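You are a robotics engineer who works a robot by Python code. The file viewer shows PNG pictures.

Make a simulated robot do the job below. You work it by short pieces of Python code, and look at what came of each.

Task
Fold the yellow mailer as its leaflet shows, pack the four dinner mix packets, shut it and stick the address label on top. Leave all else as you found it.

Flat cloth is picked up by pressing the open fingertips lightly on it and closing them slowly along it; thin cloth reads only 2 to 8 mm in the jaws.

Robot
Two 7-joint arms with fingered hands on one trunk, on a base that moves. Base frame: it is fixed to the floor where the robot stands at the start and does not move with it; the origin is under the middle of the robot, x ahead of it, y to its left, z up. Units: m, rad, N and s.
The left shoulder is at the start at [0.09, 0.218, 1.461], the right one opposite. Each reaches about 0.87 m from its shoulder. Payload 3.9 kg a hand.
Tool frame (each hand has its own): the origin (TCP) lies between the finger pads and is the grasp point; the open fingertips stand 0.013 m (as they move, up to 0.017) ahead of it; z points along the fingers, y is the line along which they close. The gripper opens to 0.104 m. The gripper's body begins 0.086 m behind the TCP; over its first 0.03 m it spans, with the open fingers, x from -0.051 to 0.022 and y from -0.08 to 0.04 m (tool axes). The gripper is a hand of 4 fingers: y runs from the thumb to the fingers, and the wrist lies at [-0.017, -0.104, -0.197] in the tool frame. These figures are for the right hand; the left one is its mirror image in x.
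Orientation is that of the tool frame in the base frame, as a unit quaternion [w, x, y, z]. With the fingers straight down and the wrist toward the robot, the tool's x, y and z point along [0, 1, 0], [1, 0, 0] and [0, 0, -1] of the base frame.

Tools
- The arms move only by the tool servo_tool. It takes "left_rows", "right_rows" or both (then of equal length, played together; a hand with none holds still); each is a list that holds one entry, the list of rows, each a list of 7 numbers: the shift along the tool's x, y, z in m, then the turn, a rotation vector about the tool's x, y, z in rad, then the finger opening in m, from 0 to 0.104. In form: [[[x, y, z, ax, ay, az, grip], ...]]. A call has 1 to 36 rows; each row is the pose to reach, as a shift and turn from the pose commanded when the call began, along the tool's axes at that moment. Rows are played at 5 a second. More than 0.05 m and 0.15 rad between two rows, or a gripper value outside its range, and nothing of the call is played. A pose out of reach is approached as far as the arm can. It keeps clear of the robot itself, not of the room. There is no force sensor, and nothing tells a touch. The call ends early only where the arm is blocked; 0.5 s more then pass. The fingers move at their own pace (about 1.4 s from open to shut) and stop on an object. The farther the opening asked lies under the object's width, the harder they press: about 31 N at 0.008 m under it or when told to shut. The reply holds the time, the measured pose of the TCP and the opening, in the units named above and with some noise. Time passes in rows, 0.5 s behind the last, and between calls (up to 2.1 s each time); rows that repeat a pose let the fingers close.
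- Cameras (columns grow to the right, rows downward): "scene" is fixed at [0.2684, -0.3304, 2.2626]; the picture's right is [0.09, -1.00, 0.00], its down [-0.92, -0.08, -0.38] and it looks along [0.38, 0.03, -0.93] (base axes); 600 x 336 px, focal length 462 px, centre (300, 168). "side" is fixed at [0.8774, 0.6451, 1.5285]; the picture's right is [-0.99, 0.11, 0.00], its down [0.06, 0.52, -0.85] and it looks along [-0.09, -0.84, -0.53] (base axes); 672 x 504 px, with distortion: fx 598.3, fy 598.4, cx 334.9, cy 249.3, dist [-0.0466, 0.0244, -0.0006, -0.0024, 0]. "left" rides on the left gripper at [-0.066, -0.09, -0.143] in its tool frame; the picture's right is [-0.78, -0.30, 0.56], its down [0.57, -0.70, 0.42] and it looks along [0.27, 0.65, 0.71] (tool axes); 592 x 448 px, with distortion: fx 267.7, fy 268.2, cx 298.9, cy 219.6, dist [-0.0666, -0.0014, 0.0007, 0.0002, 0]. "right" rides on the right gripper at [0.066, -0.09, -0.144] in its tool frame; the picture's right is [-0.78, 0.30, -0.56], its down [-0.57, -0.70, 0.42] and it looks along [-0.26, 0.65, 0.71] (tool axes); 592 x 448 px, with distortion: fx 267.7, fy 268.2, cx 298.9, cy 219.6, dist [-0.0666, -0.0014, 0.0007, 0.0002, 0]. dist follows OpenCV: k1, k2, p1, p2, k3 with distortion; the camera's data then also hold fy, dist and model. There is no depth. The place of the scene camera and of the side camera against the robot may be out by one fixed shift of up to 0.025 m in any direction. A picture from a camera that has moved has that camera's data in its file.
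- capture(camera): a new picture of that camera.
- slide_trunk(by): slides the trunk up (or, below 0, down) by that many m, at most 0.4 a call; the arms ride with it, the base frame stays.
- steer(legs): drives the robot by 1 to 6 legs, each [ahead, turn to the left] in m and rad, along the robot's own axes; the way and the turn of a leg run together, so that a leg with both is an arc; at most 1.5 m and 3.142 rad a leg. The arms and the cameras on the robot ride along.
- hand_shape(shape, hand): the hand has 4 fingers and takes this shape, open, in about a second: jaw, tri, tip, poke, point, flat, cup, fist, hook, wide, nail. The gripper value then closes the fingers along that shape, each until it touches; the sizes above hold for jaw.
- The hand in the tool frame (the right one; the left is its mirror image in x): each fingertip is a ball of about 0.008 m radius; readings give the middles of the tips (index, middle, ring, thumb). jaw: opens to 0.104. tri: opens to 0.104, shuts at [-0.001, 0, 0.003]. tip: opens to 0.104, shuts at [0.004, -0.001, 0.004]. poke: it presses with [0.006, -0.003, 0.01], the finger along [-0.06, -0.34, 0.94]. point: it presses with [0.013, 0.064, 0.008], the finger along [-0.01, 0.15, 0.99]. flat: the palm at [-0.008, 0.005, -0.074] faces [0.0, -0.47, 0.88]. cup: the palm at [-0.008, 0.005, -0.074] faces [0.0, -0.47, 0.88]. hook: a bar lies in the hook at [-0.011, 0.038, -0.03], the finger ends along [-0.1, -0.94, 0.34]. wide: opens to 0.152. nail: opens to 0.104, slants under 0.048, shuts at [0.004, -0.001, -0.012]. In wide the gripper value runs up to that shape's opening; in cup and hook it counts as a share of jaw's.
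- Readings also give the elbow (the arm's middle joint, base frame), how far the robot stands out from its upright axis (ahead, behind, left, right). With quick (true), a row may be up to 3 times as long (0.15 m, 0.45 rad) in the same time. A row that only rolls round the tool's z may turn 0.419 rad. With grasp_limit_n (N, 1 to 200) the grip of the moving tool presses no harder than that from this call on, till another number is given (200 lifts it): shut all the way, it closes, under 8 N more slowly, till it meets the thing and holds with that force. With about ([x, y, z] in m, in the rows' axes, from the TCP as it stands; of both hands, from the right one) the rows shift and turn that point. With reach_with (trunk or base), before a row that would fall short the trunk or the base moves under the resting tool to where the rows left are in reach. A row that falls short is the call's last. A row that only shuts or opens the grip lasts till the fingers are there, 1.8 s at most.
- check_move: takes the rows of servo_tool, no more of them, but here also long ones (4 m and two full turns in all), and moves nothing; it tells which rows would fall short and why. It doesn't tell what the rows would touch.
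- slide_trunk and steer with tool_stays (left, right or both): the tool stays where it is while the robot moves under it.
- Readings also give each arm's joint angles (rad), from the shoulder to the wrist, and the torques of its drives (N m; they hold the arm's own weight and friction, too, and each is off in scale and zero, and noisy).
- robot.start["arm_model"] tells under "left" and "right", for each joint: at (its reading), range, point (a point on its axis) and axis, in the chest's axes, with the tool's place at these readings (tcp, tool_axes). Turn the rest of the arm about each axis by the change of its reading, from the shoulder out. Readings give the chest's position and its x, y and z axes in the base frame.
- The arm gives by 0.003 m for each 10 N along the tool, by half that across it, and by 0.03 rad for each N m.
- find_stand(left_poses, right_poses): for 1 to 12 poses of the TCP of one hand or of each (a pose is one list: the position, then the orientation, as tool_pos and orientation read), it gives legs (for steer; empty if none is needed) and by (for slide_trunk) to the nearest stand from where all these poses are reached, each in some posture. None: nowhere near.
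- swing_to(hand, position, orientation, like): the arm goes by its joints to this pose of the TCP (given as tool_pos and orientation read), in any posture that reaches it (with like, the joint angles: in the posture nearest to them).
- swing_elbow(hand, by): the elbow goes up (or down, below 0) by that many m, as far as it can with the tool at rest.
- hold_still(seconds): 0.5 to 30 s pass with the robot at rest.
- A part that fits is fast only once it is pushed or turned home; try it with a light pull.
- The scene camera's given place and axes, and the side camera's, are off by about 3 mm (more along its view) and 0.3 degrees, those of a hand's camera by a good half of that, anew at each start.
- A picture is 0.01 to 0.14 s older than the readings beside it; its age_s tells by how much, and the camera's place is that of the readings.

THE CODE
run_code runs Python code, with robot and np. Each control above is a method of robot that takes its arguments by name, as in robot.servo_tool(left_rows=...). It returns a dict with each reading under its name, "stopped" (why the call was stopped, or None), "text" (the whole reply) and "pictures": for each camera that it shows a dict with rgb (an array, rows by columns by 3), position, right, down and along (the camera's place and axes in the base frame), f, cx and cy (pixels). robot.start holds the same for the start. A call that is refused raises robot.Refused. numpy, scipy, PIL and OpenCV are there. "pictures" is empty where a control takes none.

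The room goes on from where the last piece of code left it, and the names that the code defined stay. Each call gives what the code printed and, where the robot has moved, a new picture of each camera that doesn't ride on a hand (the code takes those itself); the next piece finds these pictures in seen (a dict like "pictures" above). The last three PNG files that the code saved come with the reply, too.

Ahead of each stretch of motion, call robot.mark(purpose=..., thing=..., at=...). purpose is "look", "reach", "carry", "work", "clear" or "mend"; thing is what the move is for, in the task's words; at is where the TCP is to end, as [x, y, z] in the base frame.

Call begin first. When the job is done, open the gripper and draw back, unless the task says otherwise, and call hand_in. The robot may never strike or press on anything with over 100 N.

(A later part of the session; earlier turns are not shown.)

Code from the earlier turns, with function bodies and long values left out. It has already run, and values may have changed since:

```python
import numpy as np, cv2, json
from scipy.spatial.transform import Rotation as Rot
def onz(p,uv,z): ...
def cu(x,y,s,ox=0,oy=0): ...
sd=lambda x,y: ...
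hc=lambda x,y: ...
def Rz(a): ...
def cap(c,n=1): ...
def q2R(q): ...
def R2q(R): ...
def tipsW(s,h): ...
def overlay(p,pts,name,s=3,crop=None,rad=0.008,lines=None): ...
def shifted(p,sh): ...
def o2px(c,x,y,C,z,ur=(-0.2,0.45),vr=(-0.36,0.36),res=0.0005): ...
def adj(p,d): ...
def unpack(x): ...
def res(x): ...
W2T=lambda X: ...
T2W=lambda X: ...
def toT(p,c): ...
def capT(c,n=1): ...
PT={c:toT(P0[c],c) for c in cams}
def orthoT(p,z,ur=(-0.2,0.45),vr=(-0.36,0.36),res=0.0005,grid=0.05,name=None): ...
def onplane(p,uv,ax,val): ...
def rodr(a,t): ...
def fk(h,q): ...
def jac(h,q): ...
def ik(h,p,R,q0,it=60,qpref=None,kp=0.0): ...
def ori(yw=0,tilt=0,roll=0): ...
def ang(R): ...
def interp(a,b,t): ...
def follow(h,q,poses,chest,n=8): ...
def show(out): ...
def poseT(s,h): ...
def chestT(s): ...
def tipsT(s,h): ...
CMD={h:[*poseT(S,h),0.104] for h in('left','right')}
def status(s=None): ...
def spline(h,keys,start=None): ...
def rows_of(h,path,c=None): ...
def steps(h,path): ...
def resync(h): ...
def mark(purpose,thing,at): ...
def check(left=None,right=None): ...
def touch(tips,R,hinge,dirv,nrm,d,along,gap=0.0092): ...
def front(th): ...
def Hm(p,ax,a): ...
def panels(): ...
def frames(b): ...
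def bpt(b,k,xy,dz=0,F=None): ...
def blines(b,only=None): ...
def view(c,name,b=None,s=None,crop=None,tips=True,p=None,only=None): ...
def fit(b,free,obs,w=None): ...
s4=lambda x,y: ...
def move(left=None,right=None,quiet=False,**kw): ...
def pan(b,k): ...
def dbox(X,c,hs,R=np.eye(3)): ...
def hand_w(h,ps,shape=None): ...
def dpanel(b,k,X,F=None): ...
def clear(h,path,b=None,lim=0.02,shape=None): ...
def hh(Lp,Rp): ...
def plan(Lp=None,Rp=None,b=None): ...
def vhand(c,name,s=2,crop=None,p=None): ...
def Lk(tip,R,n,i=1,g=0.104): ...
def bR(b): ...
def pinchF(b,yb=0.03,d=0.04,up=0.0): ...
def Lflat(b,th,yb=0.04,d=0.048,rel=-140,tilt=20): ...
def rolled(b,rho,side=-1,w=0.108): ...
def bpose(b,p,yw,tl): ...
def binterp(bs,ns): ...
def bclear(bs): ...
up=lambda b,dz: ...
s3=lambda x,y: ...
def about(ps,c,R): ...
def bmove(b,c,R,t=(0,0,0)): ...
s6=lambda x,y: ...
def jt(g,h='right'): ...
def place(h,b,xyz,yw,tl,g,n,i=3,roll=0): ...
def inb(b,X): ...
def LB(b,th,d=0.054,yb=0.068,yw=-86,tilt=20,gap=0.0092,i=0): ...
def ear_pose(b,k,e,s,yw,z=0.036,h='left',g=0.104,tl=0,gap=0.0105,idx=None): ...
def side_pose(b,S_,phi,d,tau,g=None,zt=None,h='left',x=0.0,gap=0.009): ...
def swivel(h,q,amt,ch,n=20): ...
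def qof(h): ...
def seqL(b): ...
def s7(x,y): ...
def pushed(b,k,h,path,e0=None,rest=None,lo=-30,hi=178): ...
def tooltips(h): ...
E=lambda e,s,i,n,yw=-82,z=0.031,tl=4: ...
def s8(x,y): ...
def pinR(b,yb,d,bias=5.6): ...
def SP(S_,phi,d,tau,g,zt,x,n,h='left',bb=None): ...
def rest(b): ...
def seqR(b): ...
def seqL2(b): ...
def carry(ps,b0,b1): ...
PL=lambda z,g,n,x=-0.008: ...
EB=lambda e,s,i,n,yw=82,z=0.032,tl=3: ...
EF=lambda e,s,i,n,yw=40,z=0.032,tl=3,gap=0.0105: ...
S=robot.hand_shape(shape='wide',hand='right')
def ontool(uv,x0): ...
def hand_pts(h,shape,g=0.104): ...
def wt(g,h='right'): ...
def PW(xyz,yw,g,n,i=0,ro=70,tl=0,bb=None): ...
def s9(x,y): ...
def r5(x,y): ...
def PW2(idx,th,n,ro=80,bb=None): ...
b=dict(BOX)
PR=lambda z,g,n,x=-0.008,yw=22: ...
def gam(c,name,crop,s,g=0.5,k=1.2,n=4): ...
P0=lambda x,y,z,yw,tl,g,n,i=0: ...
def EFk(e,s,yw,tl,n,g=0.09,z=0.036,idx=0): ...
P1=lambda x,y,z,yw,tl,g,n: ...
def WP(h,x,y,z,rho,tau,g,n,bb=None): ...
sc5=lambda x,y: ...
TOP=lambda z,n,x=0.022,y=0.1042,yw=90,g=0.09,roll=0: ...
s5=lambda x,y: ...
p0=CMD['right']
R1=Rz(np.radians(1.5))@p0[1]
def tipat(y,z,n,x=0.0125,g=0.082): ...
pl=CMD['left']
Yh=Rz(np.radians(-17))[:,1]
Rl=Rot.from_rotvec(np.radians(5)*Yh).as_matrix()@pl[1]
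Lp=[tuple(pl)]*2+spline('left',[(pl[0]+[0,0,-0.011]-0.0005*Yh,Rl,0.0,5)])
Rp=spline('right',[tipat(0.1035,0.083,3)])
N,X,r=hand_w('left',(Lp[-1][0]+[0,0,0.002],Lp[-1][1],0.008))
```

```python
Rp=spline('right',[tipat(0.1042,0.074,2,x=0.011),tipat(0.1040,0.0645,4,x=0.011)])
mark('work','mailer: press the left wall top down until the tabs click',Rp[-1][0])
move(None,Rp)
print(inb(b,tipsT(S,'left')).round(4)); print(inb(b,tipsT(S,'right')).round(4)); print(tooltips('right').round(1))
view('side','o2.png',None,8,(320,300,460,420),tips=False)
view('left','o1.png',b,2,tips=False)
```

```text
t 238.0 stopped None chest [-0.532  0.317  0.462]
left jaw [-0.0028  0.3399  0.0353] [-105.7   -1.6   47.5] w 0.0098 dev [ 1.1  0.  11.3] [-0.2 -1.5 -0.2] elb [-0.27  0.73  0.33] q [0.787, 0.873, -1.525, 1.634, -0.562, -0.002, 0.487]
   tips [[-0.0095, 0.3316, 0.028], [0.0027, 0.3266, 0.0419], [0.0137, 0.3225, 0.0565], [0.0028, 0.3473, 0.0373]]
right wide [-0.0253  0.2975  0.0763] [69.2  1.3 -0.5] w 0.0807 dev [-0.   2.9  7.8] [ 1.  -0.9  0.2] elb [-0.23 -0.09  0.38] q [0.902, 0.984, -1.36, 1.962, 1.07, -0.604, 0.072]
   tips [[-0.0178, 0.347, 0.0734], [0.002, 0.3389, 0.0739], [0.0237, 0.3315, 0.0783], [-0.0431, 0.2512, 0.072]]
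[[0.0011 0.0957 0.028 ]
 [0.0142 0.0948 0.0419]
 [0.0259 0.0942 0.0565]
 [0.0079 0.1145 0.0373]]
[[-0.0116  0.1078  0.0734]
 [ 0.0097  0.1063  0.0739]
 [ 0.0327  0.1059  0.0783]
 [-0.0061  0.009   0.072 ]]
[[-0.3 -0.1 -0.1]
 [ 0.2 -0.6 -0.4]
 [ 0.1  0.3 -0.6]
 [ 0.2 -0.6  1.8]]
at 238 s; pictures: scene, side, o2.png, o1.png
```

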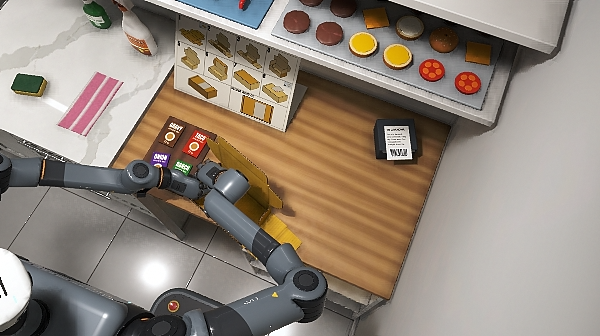

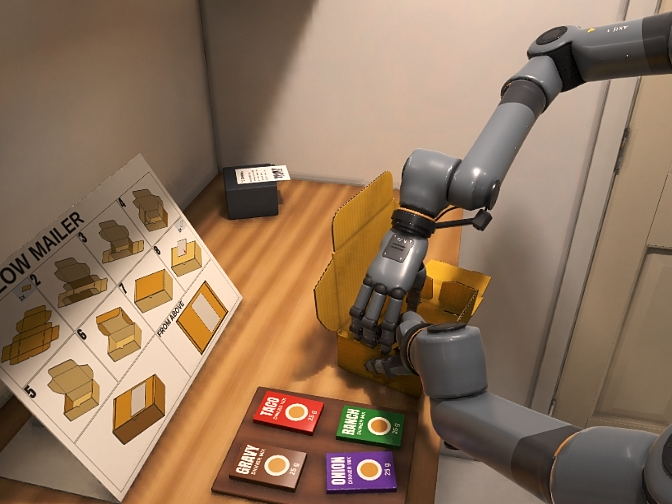

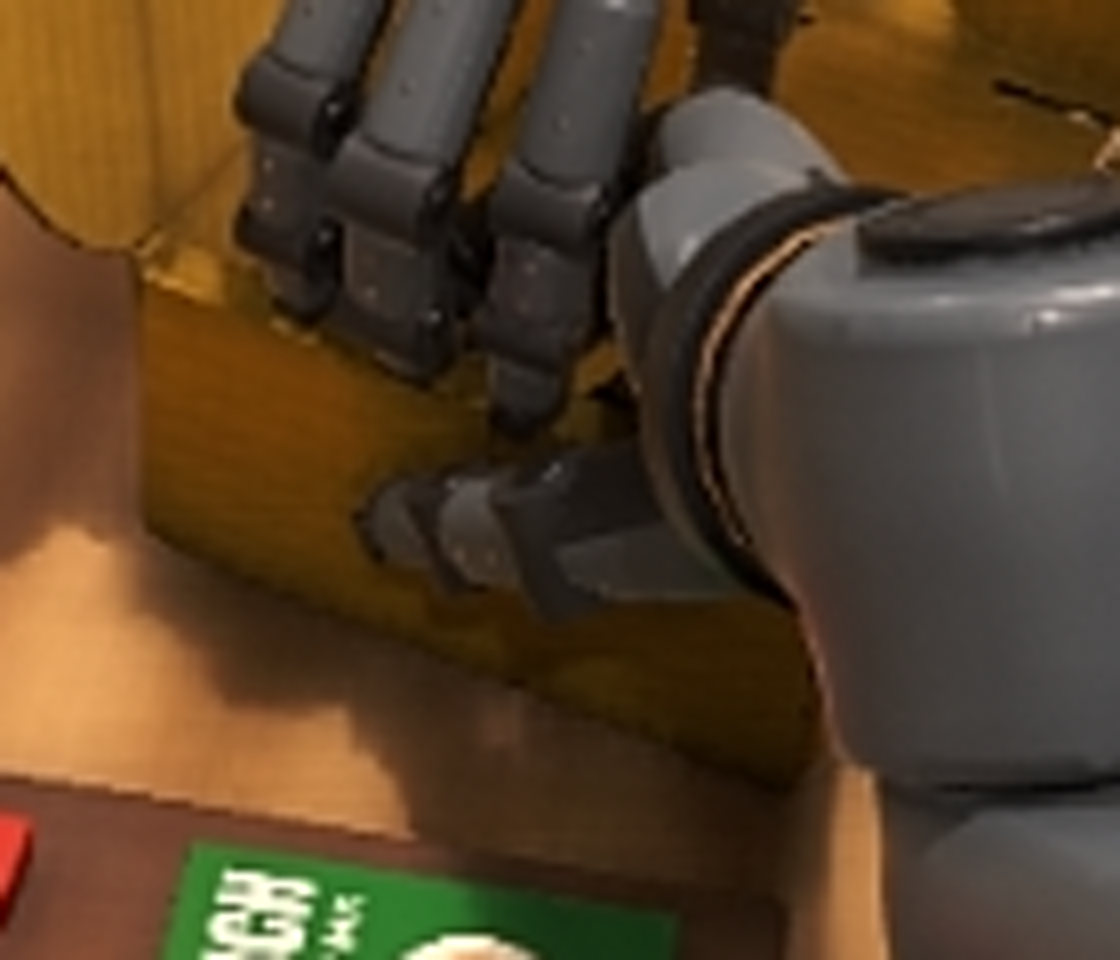

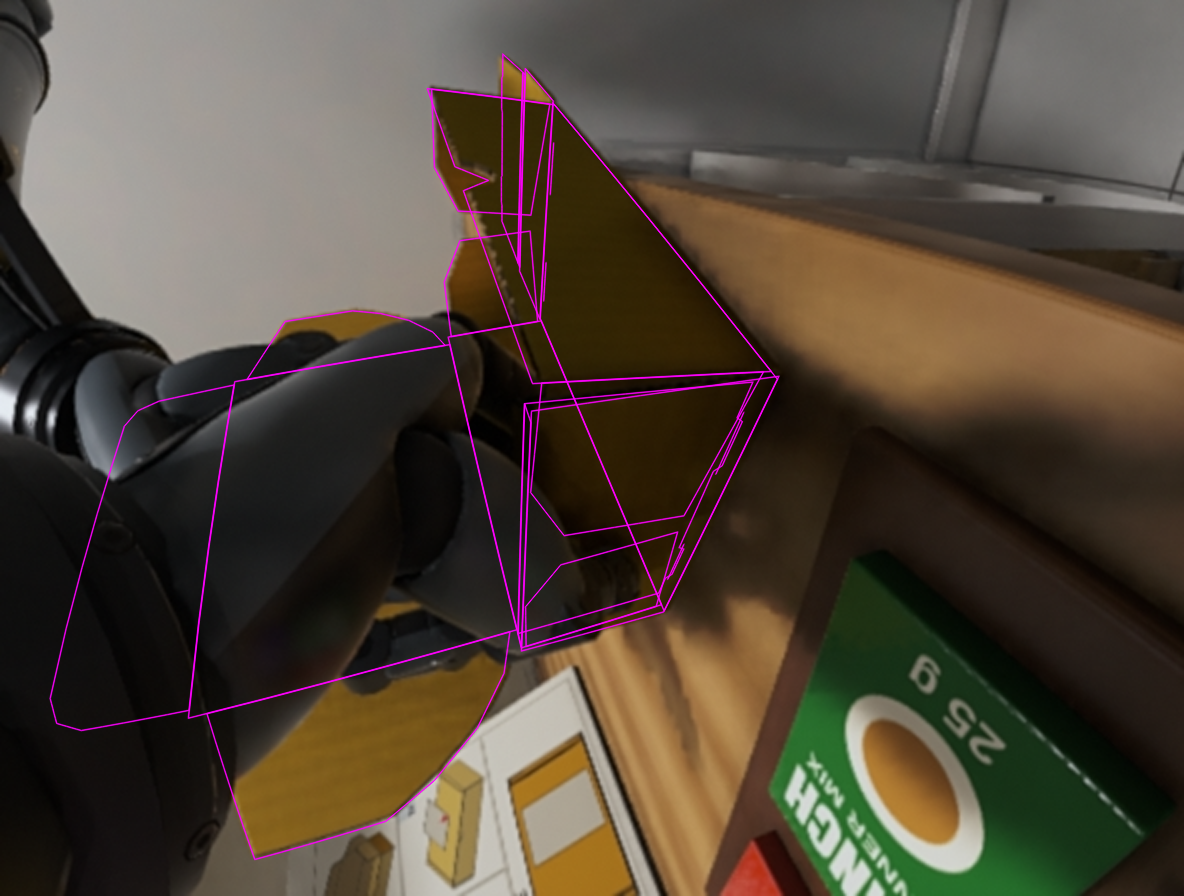

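```python
pl=CMD['left']
Lp=spline('left',[(pl[0],pl[1],0.005,3),(pl[0]+[0,0,0.001],pl[1],0.009,3)]); Lp+=[Lp[-1]]
move(Lp)
print(inb(b,tipsT(S,'left')).round(4)); print(inb(b,tipsT(S,'right')).round(4)); print(tooltips('left').round(1))
view('side','o2.png',None,8,(320,300,460,420),tips=False)
gam('right','o3.png',(170,150,400,400),4,g=0.6)
gam('left','o1.png',(200,130,400,330),5,g=0.45,k=1.5)
```

```text
t 239.9 stopped None chest [-0.53   0.319  0.461]
left jaw [-0.0041  0.3393  0.0298] [-105.7   -1.5   47. ] w 0.012 dev [-0.1 -0.6  4.8] [-0.1 -0.9 -0.1] elb [-0.27  0.73  0.33] q [0.787, 0.867, -1.531, 1.623, -0.559, 0.003, 0.489]
   tips [[-0.0097, 0.3302, 0.0219], [0.0013, 0.3247, 0.0354], [0.0126, 0.3218, 0.0509], [0.0003, 0.348, 0.0311]]
right wide [-0.0253  0.2978  0.0751] [69.3  1.6 -0.4] w 0.0807 dev [0.1 3.2 6.6] [ 1.4 -0.9  0.3] elb [-0.23 -0.09  0.38] q [0.902, 0.988, -1.358, 1.965, 1.07, -0.6, 0.068]
   tips [[-0.0188, 0.3467, 0.0728], [0.0023, 0.3397, 0.0723], [0.0237, 0.332, 0.0773], [-0.0429, 0.2516, 0.0705]]
[[0.0013 0.0943 0.0219]
 [0.0134 0.0925 0.0354]
 [0.0251 0.0933 0.0509]
 [0.0053 0.1143 0.0311]]
[[-0.0124  0.1072  0.0728]
 [ 0.0098  0.1071  0.0723]
 [ 0.0326  0.1064  0.0773]
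 [-0.006   0.0093  0.0705]]
[[-0.2 -2.  -1. ]
 [-0.5 -0.1 -1.4]
 [-0.6 -0.8  0.6]
 [ 2.   2.9 -2.2]]
at 240 s; pictures: scene, side, o2.png, o3.png, o1.png
```

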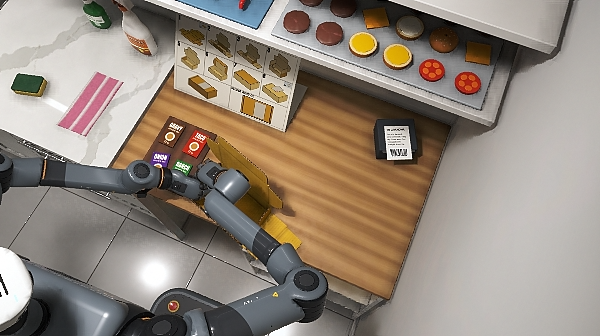

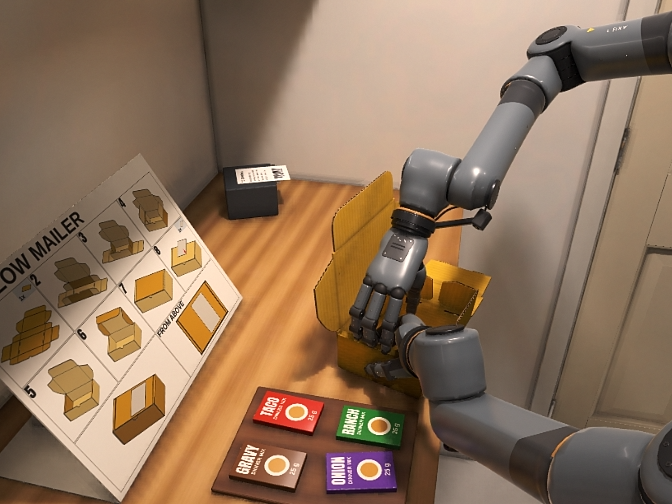

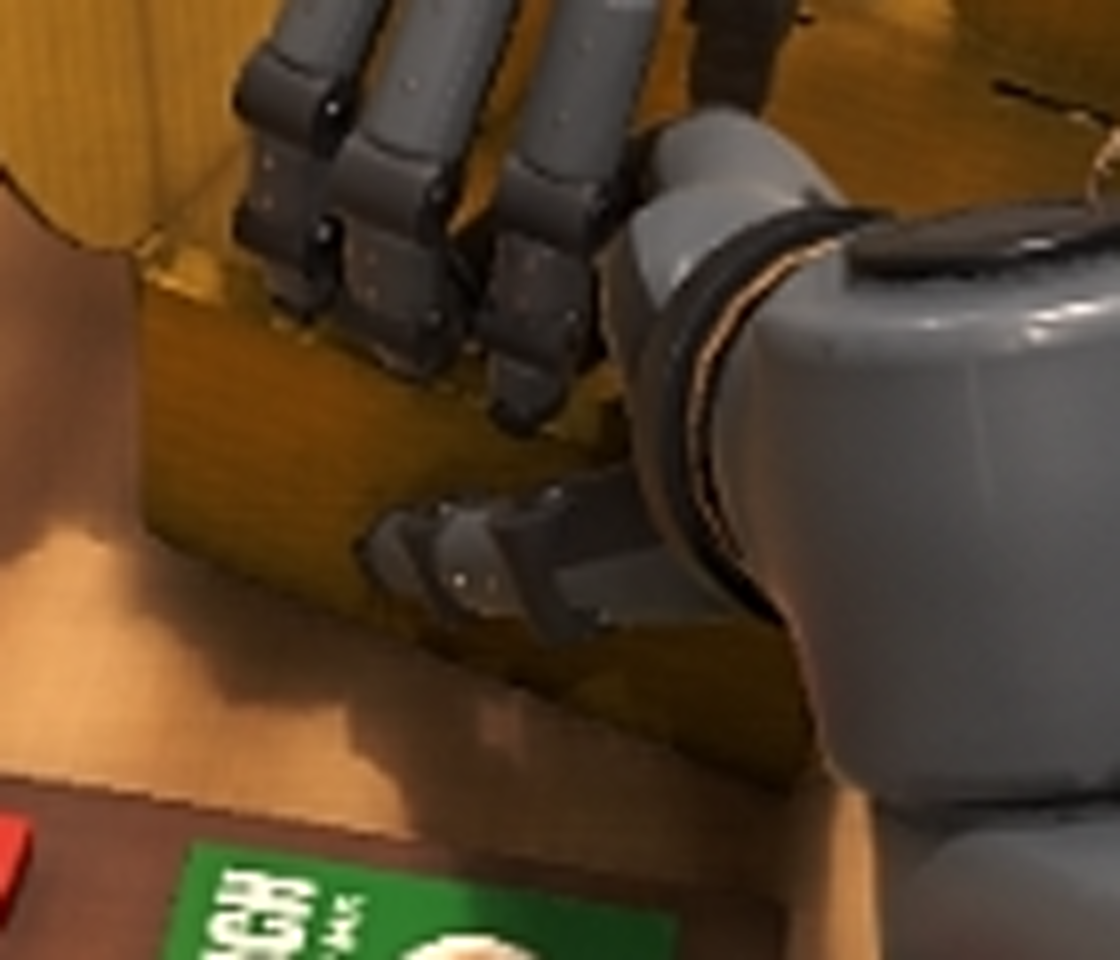

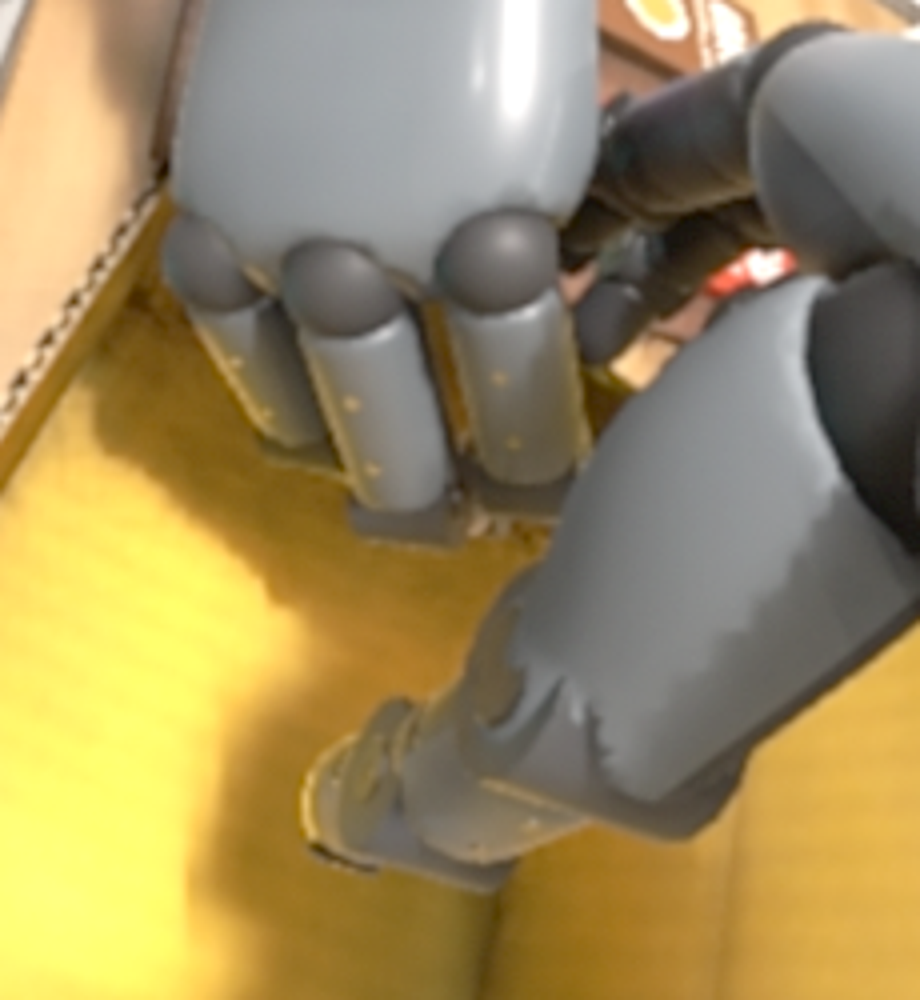

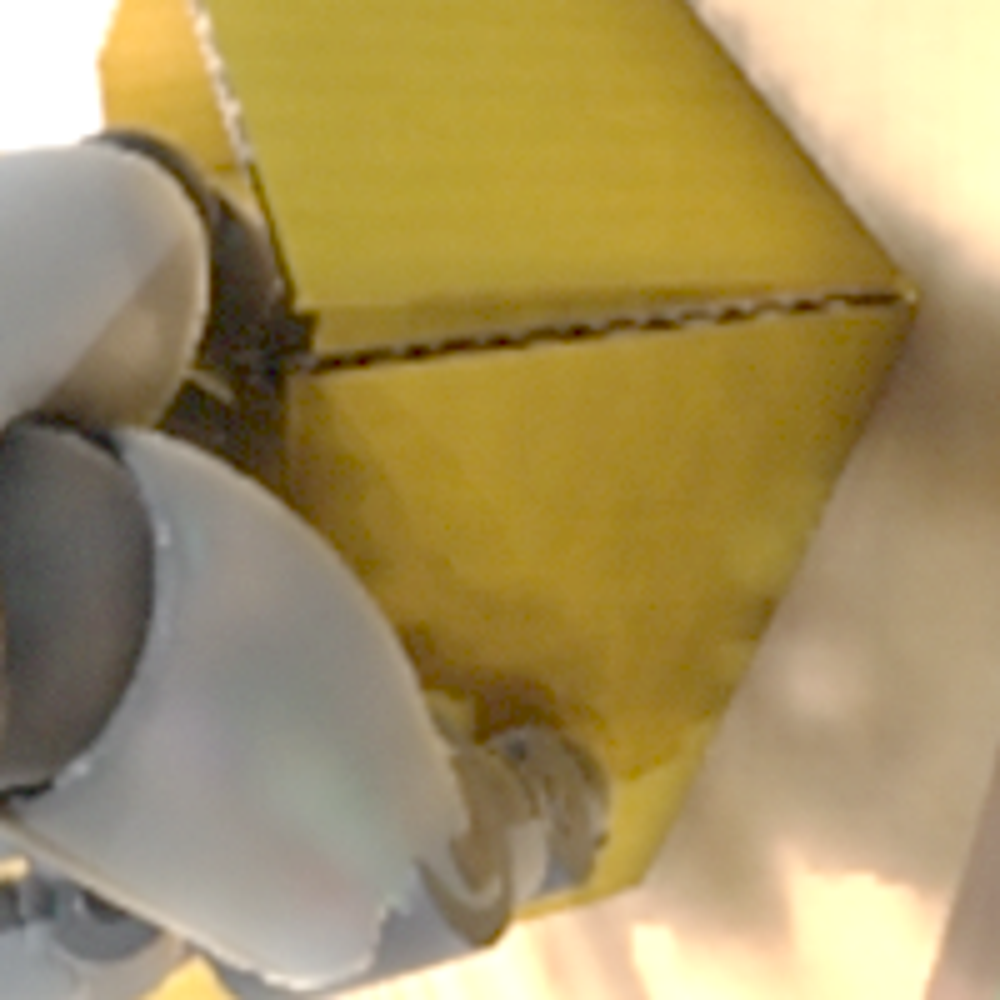

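```python
pl=CMD['left']
Lp=spline('left',[(pl[0]+[0,0,0.009]-0.006*Yh,pl[1],0.028,5)])
mark('clear','mailer: let go of the left wall',Lp[-1][0])
move(Lp)
print(inb(b,tipsT(S,'left')).round(4)); print(inb(b,tipsT(S,'right')).round(4)); print(tooltips('left').round(1))
gam('right','o3.png',(170,150,400,400),4,g=0.6)
gam('scene','o1.png',(170,150,250,230),12,g=0.6)
view('side','o2.png',None,8,(320,300,460,420),tips=False)
```

```text
t 242.1 stopped None chest [-0.53   0.319  0.461]
left jaw [-0.0068  0.3345  0.0336] [-105.9   -1.3   46.3] w 0.0276 dev [-1.1  0.4 -0.4] [-0.2 -0.2 -0.4] elb [-0.27  0.73  0.34] q [0.824, 0.869, -1.566, 1.641, -0.545, -0.012, 0.511]
   tips [[-0.0157, 0.3131, 0.0228], [-0.0021, 0.3108, 0.0386], [0.0079, 0.3069, 0.0554], [0.0017, 0.3569, 0.032]]
right wide [-0.0248  0.2981  0.0751] [69.3  1.6 -0.4] w 0.0816 dev [0.5 3.5 6.6] [ 1.4 -0.9  0.3] elb [-0.23 -0.09  0.38] q [0.902, 0.988, -1.358, 1.965, 1.072, -0.6, 0.068]
   tips [[-0.0179, 0.348, 0.0718], [0.0031, 0.3407, 0.0718], [0.0242, 0.3322, 0.0773], [-0.0424, 0.2518, 0.0705]]
[[0.0008 0.0762 0.0228]
 [0.0146 0.0783 0.0386]
 [0.0252 0.0777 0.0554]
 [0.0039 0.1233 0.032 ]]
[[-0.012   0.1087  0.0718]
 [ 0.0103  0.1083  0.0718]
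 [ 0.0329  0.1068  0.0773]
 [-0.0056  0.0097  0.0705]]
[[-1.   1.3  1.1]
 [ 0.6 -0.6  0.2]
 [-0.2 -0.   0.2]
 [-0.2 -1.8  0.4]]
at 242 s; pictures: scene, side, o3.png, o1.png, o2.png
```

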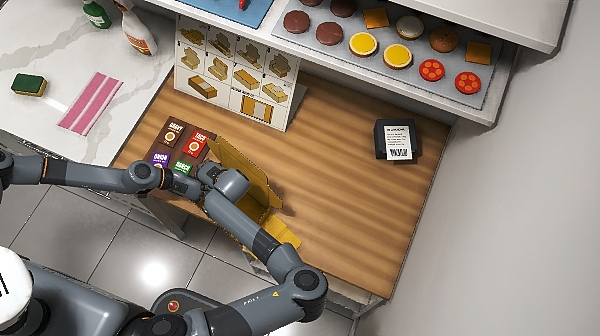

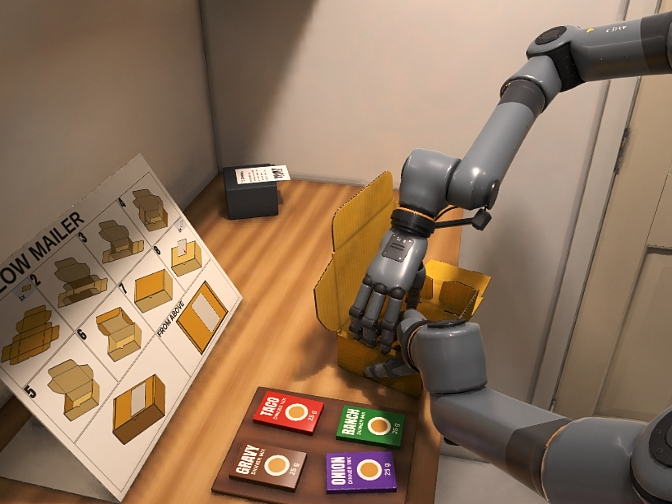

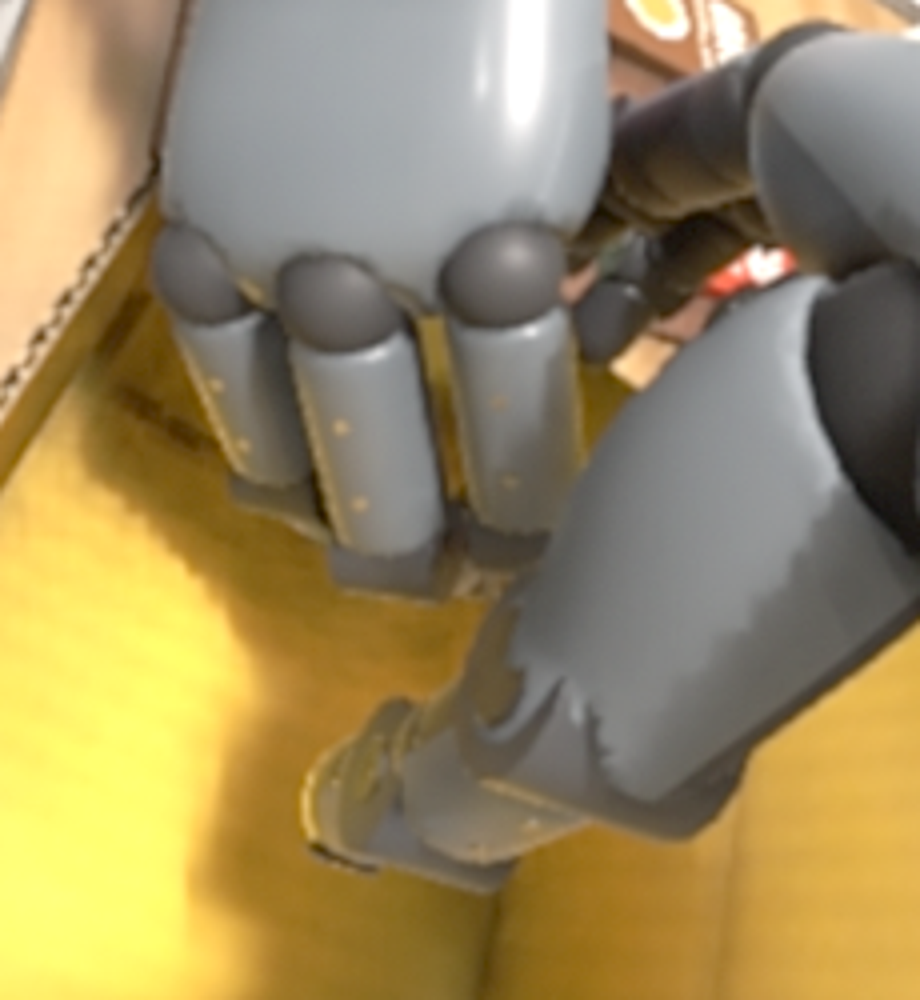

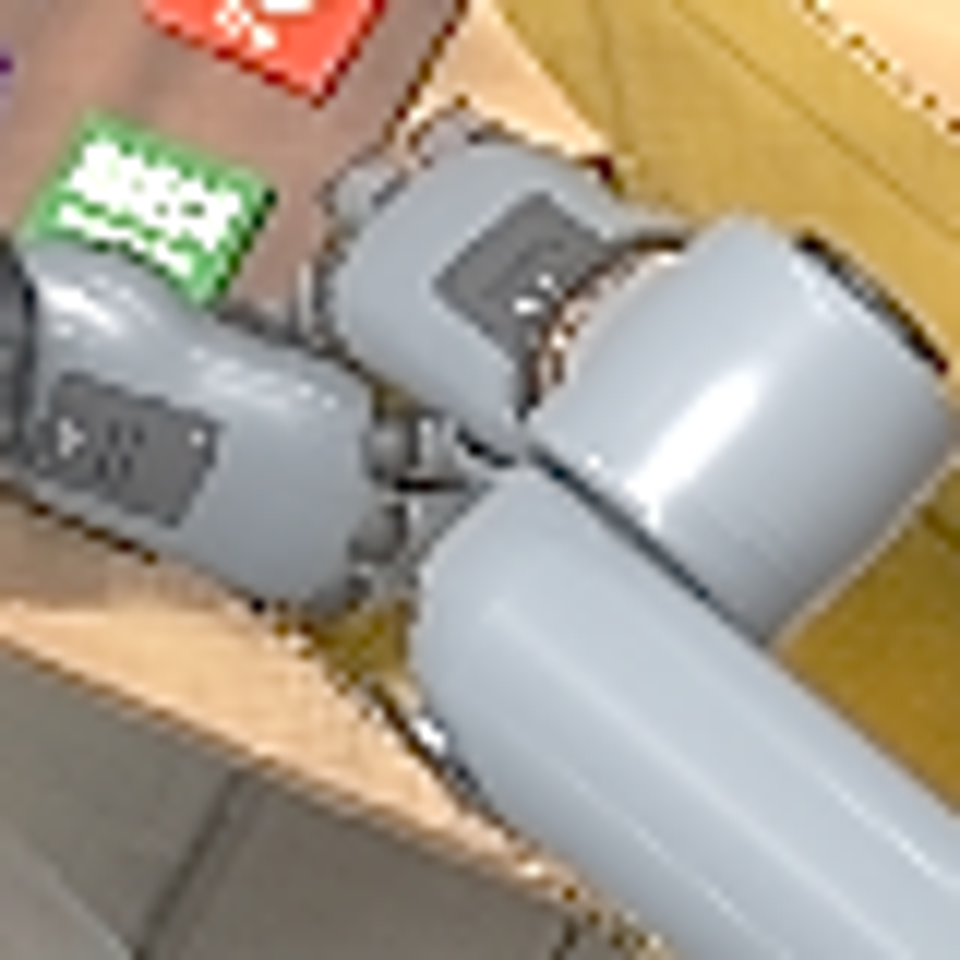

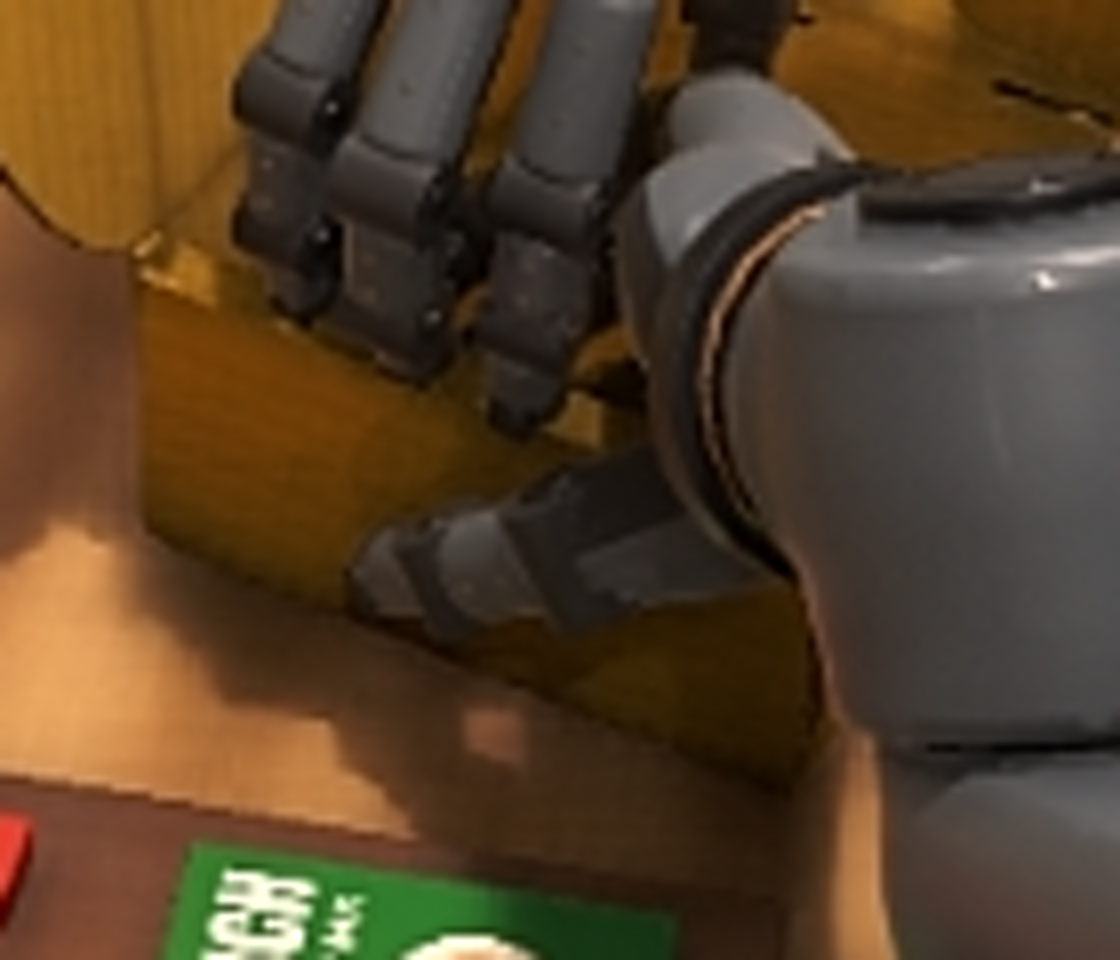

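```python
pl=CMD['left']
tgt=pl[0]+0.006*Yh; tgt[2]=0.0285
Lp=spline('left',[(pl[0]+0.002*Yh+[0,0,-0.003],pl[1],0.02,3),(tgt,pl[1],0.0,4)]); Lp+=[Lp[-1]]*2
Rp=spline('right',[tipat(0.1055,0.078,2,x=0.011),tipat(0.103,0.085,3,x=0.011)])
mark('mend','mailer: close the left inner wall again',Lp[-1][0])
move(Lp,Rp)
print(inb(b,tipsT(S,'left')).round(4)); print(inb(b,tipsT(S,'right')).round(4)); print(tooltips('left').round(1))
gam('side','o2.png',(325,318,405,378),14,g=0.6,n=8)
gam('right','o3.png',(170,150,400,400),4,g=0.6)
gam('left','o1.png',(220,160,300,240),12,g=0.4,k=1.8,n=8)
```

```text
t 245.2 stopped None chest [-0.528  0.317  0.461]
left jaw [-0.0027  0.3381  0.0279] [-105.9   -1.3   46.3] w 0.0109 dev [ 1.2 -1.7 -0.6] [-0.2 -0.2 -0.4] elb [-0.27  0.73  0.33] q [0.798, 0.867, -1.541, 1.623, -0.552, 0.007, 0.496]
   tips [[-0.0087, 0.3275, 0.0196], [0.0031, 0.3237, 0.0333], [0.0139, 0.3187, 0.0504], [-0.0011, 0.3445, 0.0286]]
right wide [-0.0257  0.2922  0.0894] [68.8 -0.2 -0.1] w 0.0799 dev [-0.1 -1.5  0.4] [-0.2  0.  -0.2] elb [-0.23 -0.09  0.39] q [0.927, 1.014, -1.346, 2.004, 1.1, -0.651, 0.084]
   tips [[-0.0188, 0.3407, 0.0852], [0.0025, 0.3344, 0.0844], [0.0236, 0.3259, 0.0899], [-0.0438, 0.246, 0.0864]]
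[[0.0031 0.0921 0.0196]
 [0.0155 0.0922 0.0333]
 [0.0273 0.0907 0.0504]
 [0.0051 0.1106 0.0286]]
[[-0.0106  0.1015  0.0852]
 [ 0.0117  0.1021  0.0844]
 [ 0.0343  0.1006  0.0899]
 [-0.0052  0.0037  0.0864]]
[[-0.7  4.  -0.5]
 [-0.3  4.1 -1. ]
 [ 1.2  5.6 -0.4]
 [ 0.3  1.4 -3.5]]
at 245 s; pictures: scene, side, o2.png, o3.png, o1.png
```

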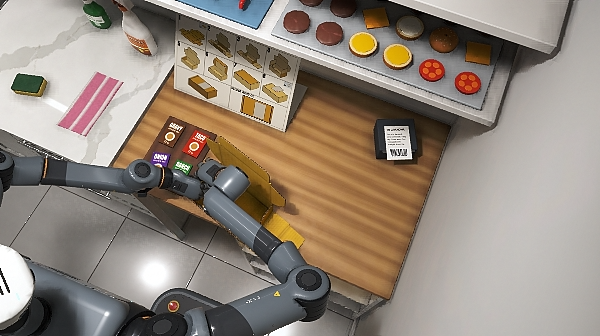

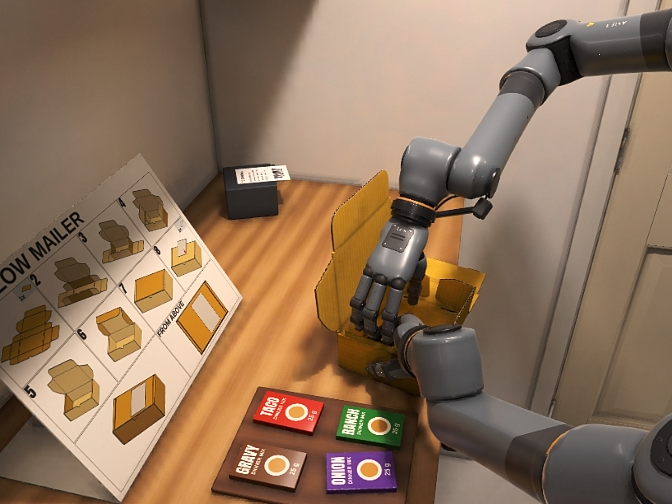

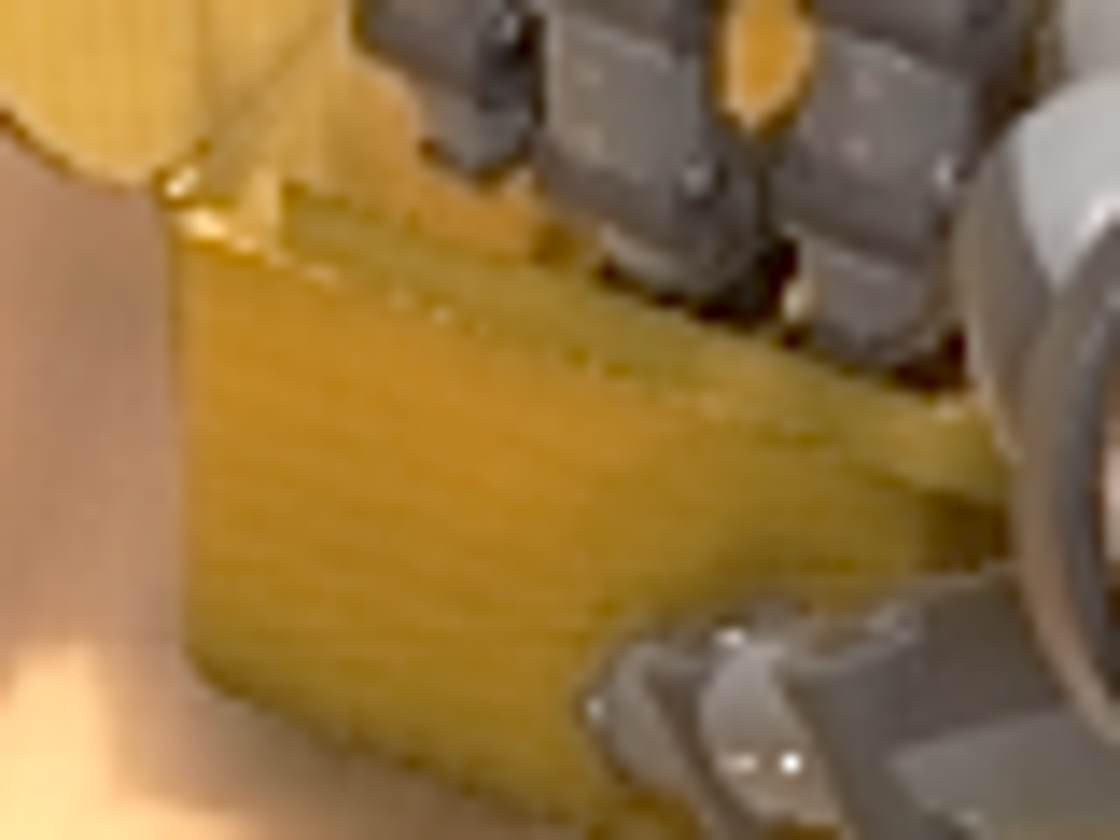

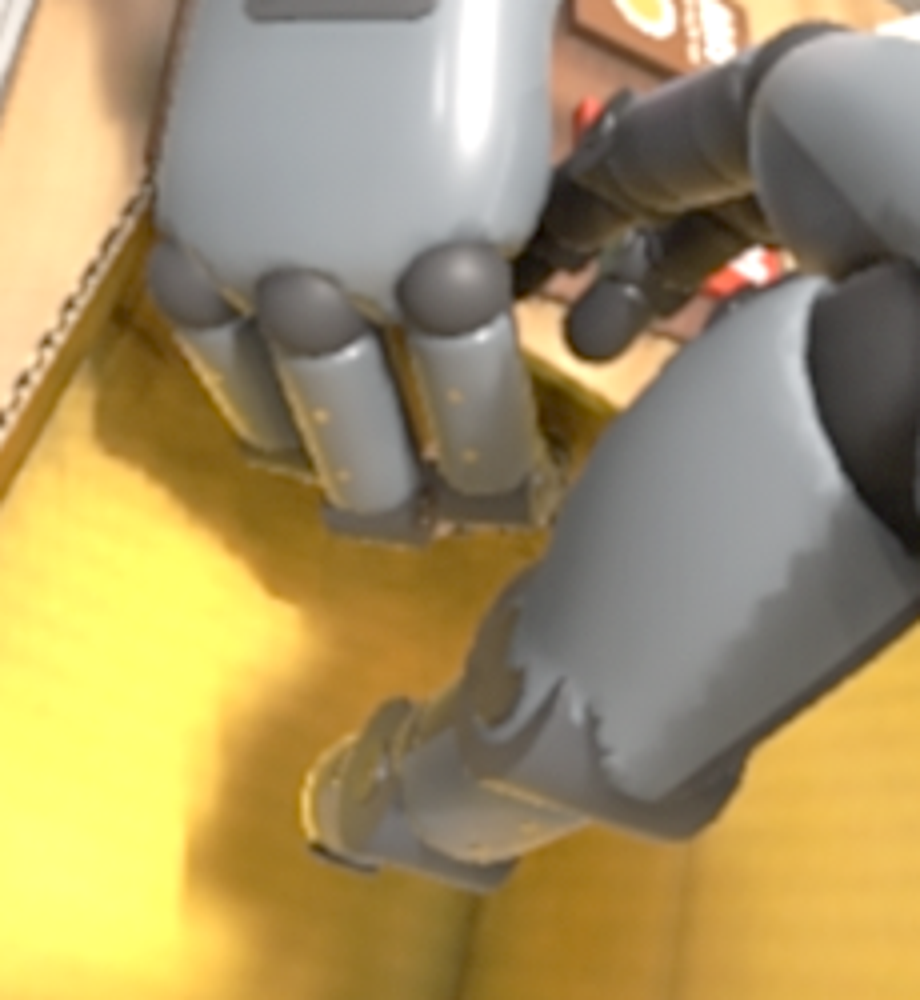

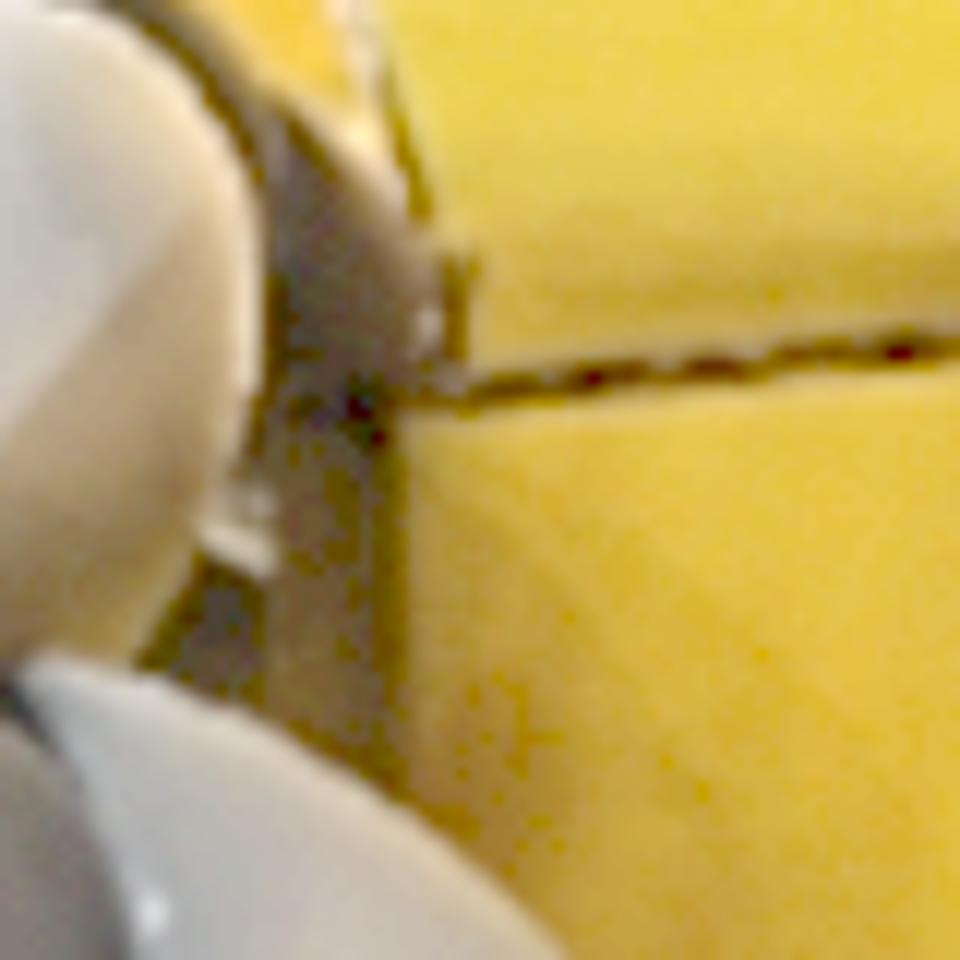

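```python
view('side','o2.png',b,5,(300,230,520,440),tips=False)
view('left','o1.png',b,2,tips=False)
view('right','o3.png',b,6,(240,190,380,300),tips=True)
```

```text
at 245 s; pictures: o2.png, o1.png, o3.png
```

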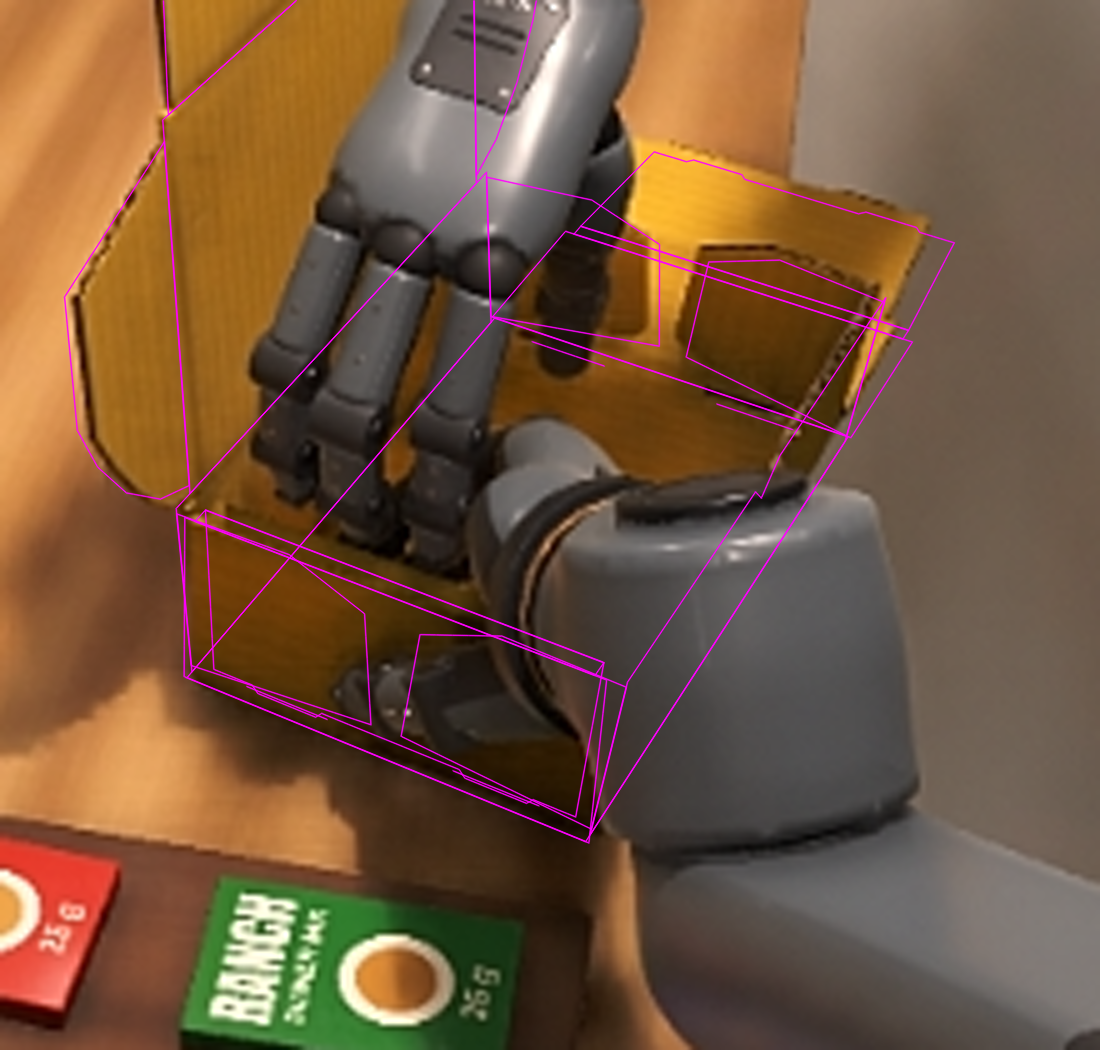

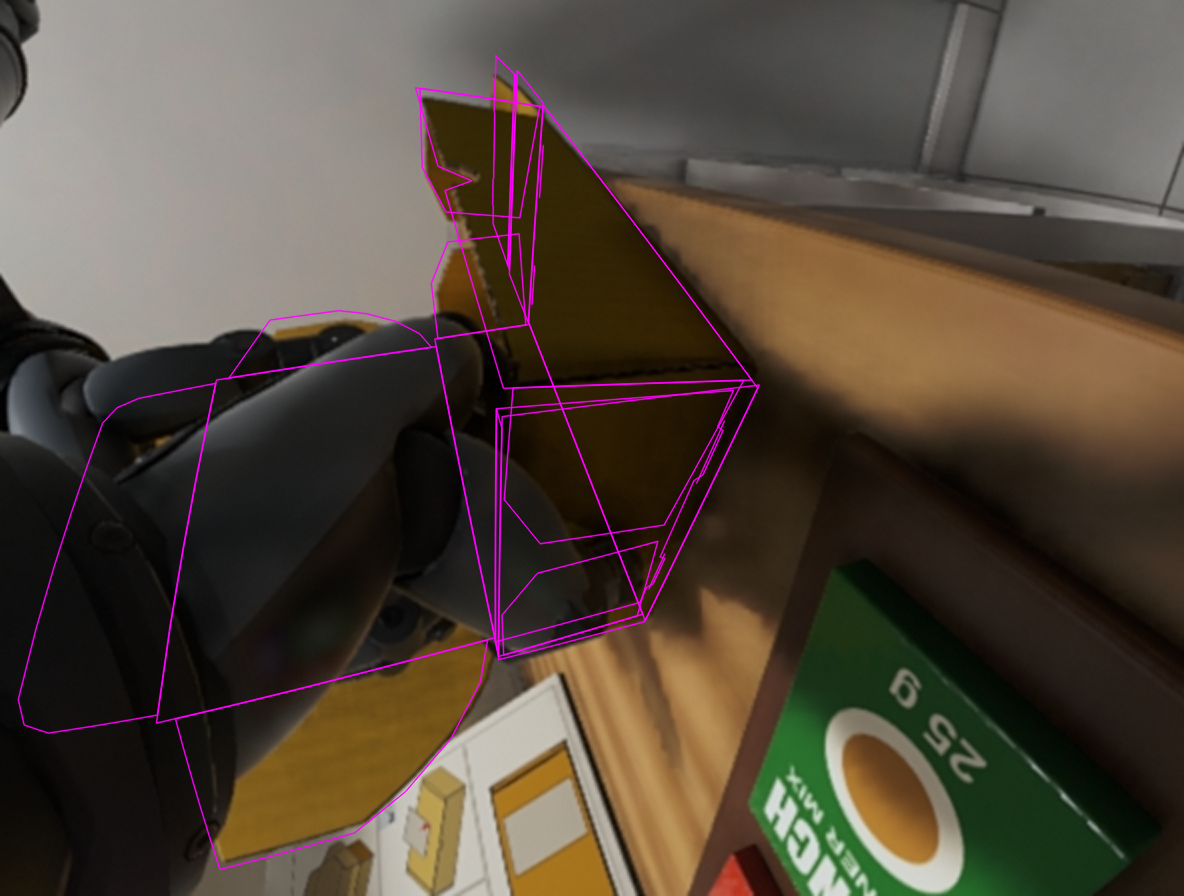

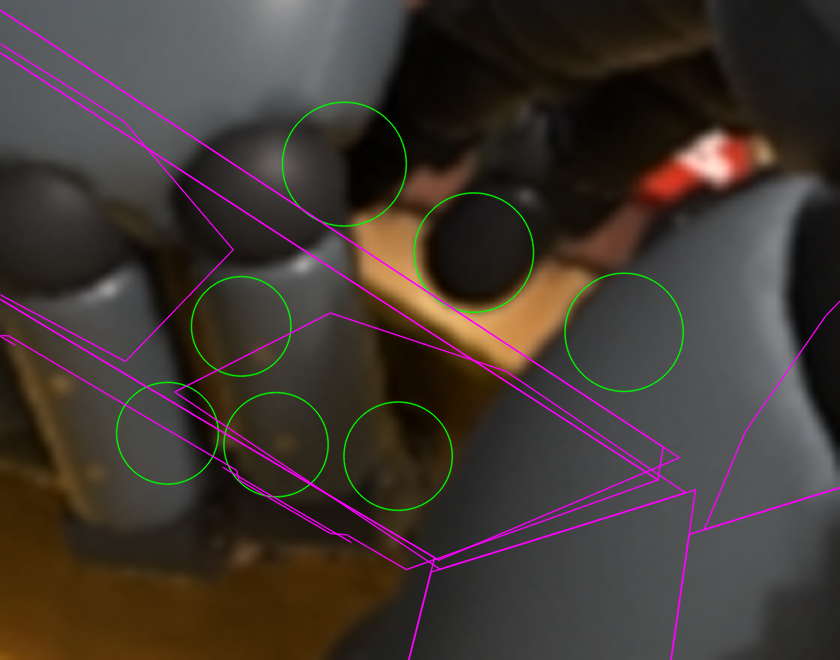

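```python
fit(b,['x','y','yaw','F','B'],[('side','base',(0.0675,0.109),s5(190,675)),('side','IR',(-0.0605,-0.2385),s5(928,218)),('side','wL',(0.232,0.151),s5(76,296)),('side','F',(-0.129,-0.105),s5(872,286)),('left','F',(-0.129,-0.105),hc(422,97)),('left','base',(-0.0675,-0.108),hc(540,115)),('left','base',(-0.0675,0.109),hc(750,372)),('left','wL',(0.232,0.151),hc(220,862))])
print(inb(b,tipsT(S,'left')).round(4)); print(inb(b,tipsT(S,'right')).round(4))
for uv in ((365,275),(510,368)):
    print([inb(b,onz(PT['right'],cu(*uv,6,240,190),z)).round(4) for z in (0.066,0.0695)])
```

```text
{'x': -0.0377, 'y': 0.2358, 'yaw': -16.1, 'F': 83.3, 'B': 84.8} res [1.1 1.5 0.9 0.7 3.4 0.6 1.1 1.1]
[[0.0024 0.0961 0.0196]
 [0.0148 0.0958 0.0333]
 [0.0265 0.0939 0.0504]
 [0.005  0.1146 0.0286]]
[[-0.011   0.106   0.0852]
 [ 0.0113  0.1058  0.0844]
 [ 0.0339  0.1036  0.0899]
 [-0.0087  0.008   0.0864]]
[array([0.0057, 0.1073, 0.066 ]), array([0.0039, 0.1046, 0.0695])]
[array([0.0326, 0.1067, 0.066 ]), array([0.0303, 0.104 , 0.0695])]
at 245 s; pictures: none, as the robot has not moved
```

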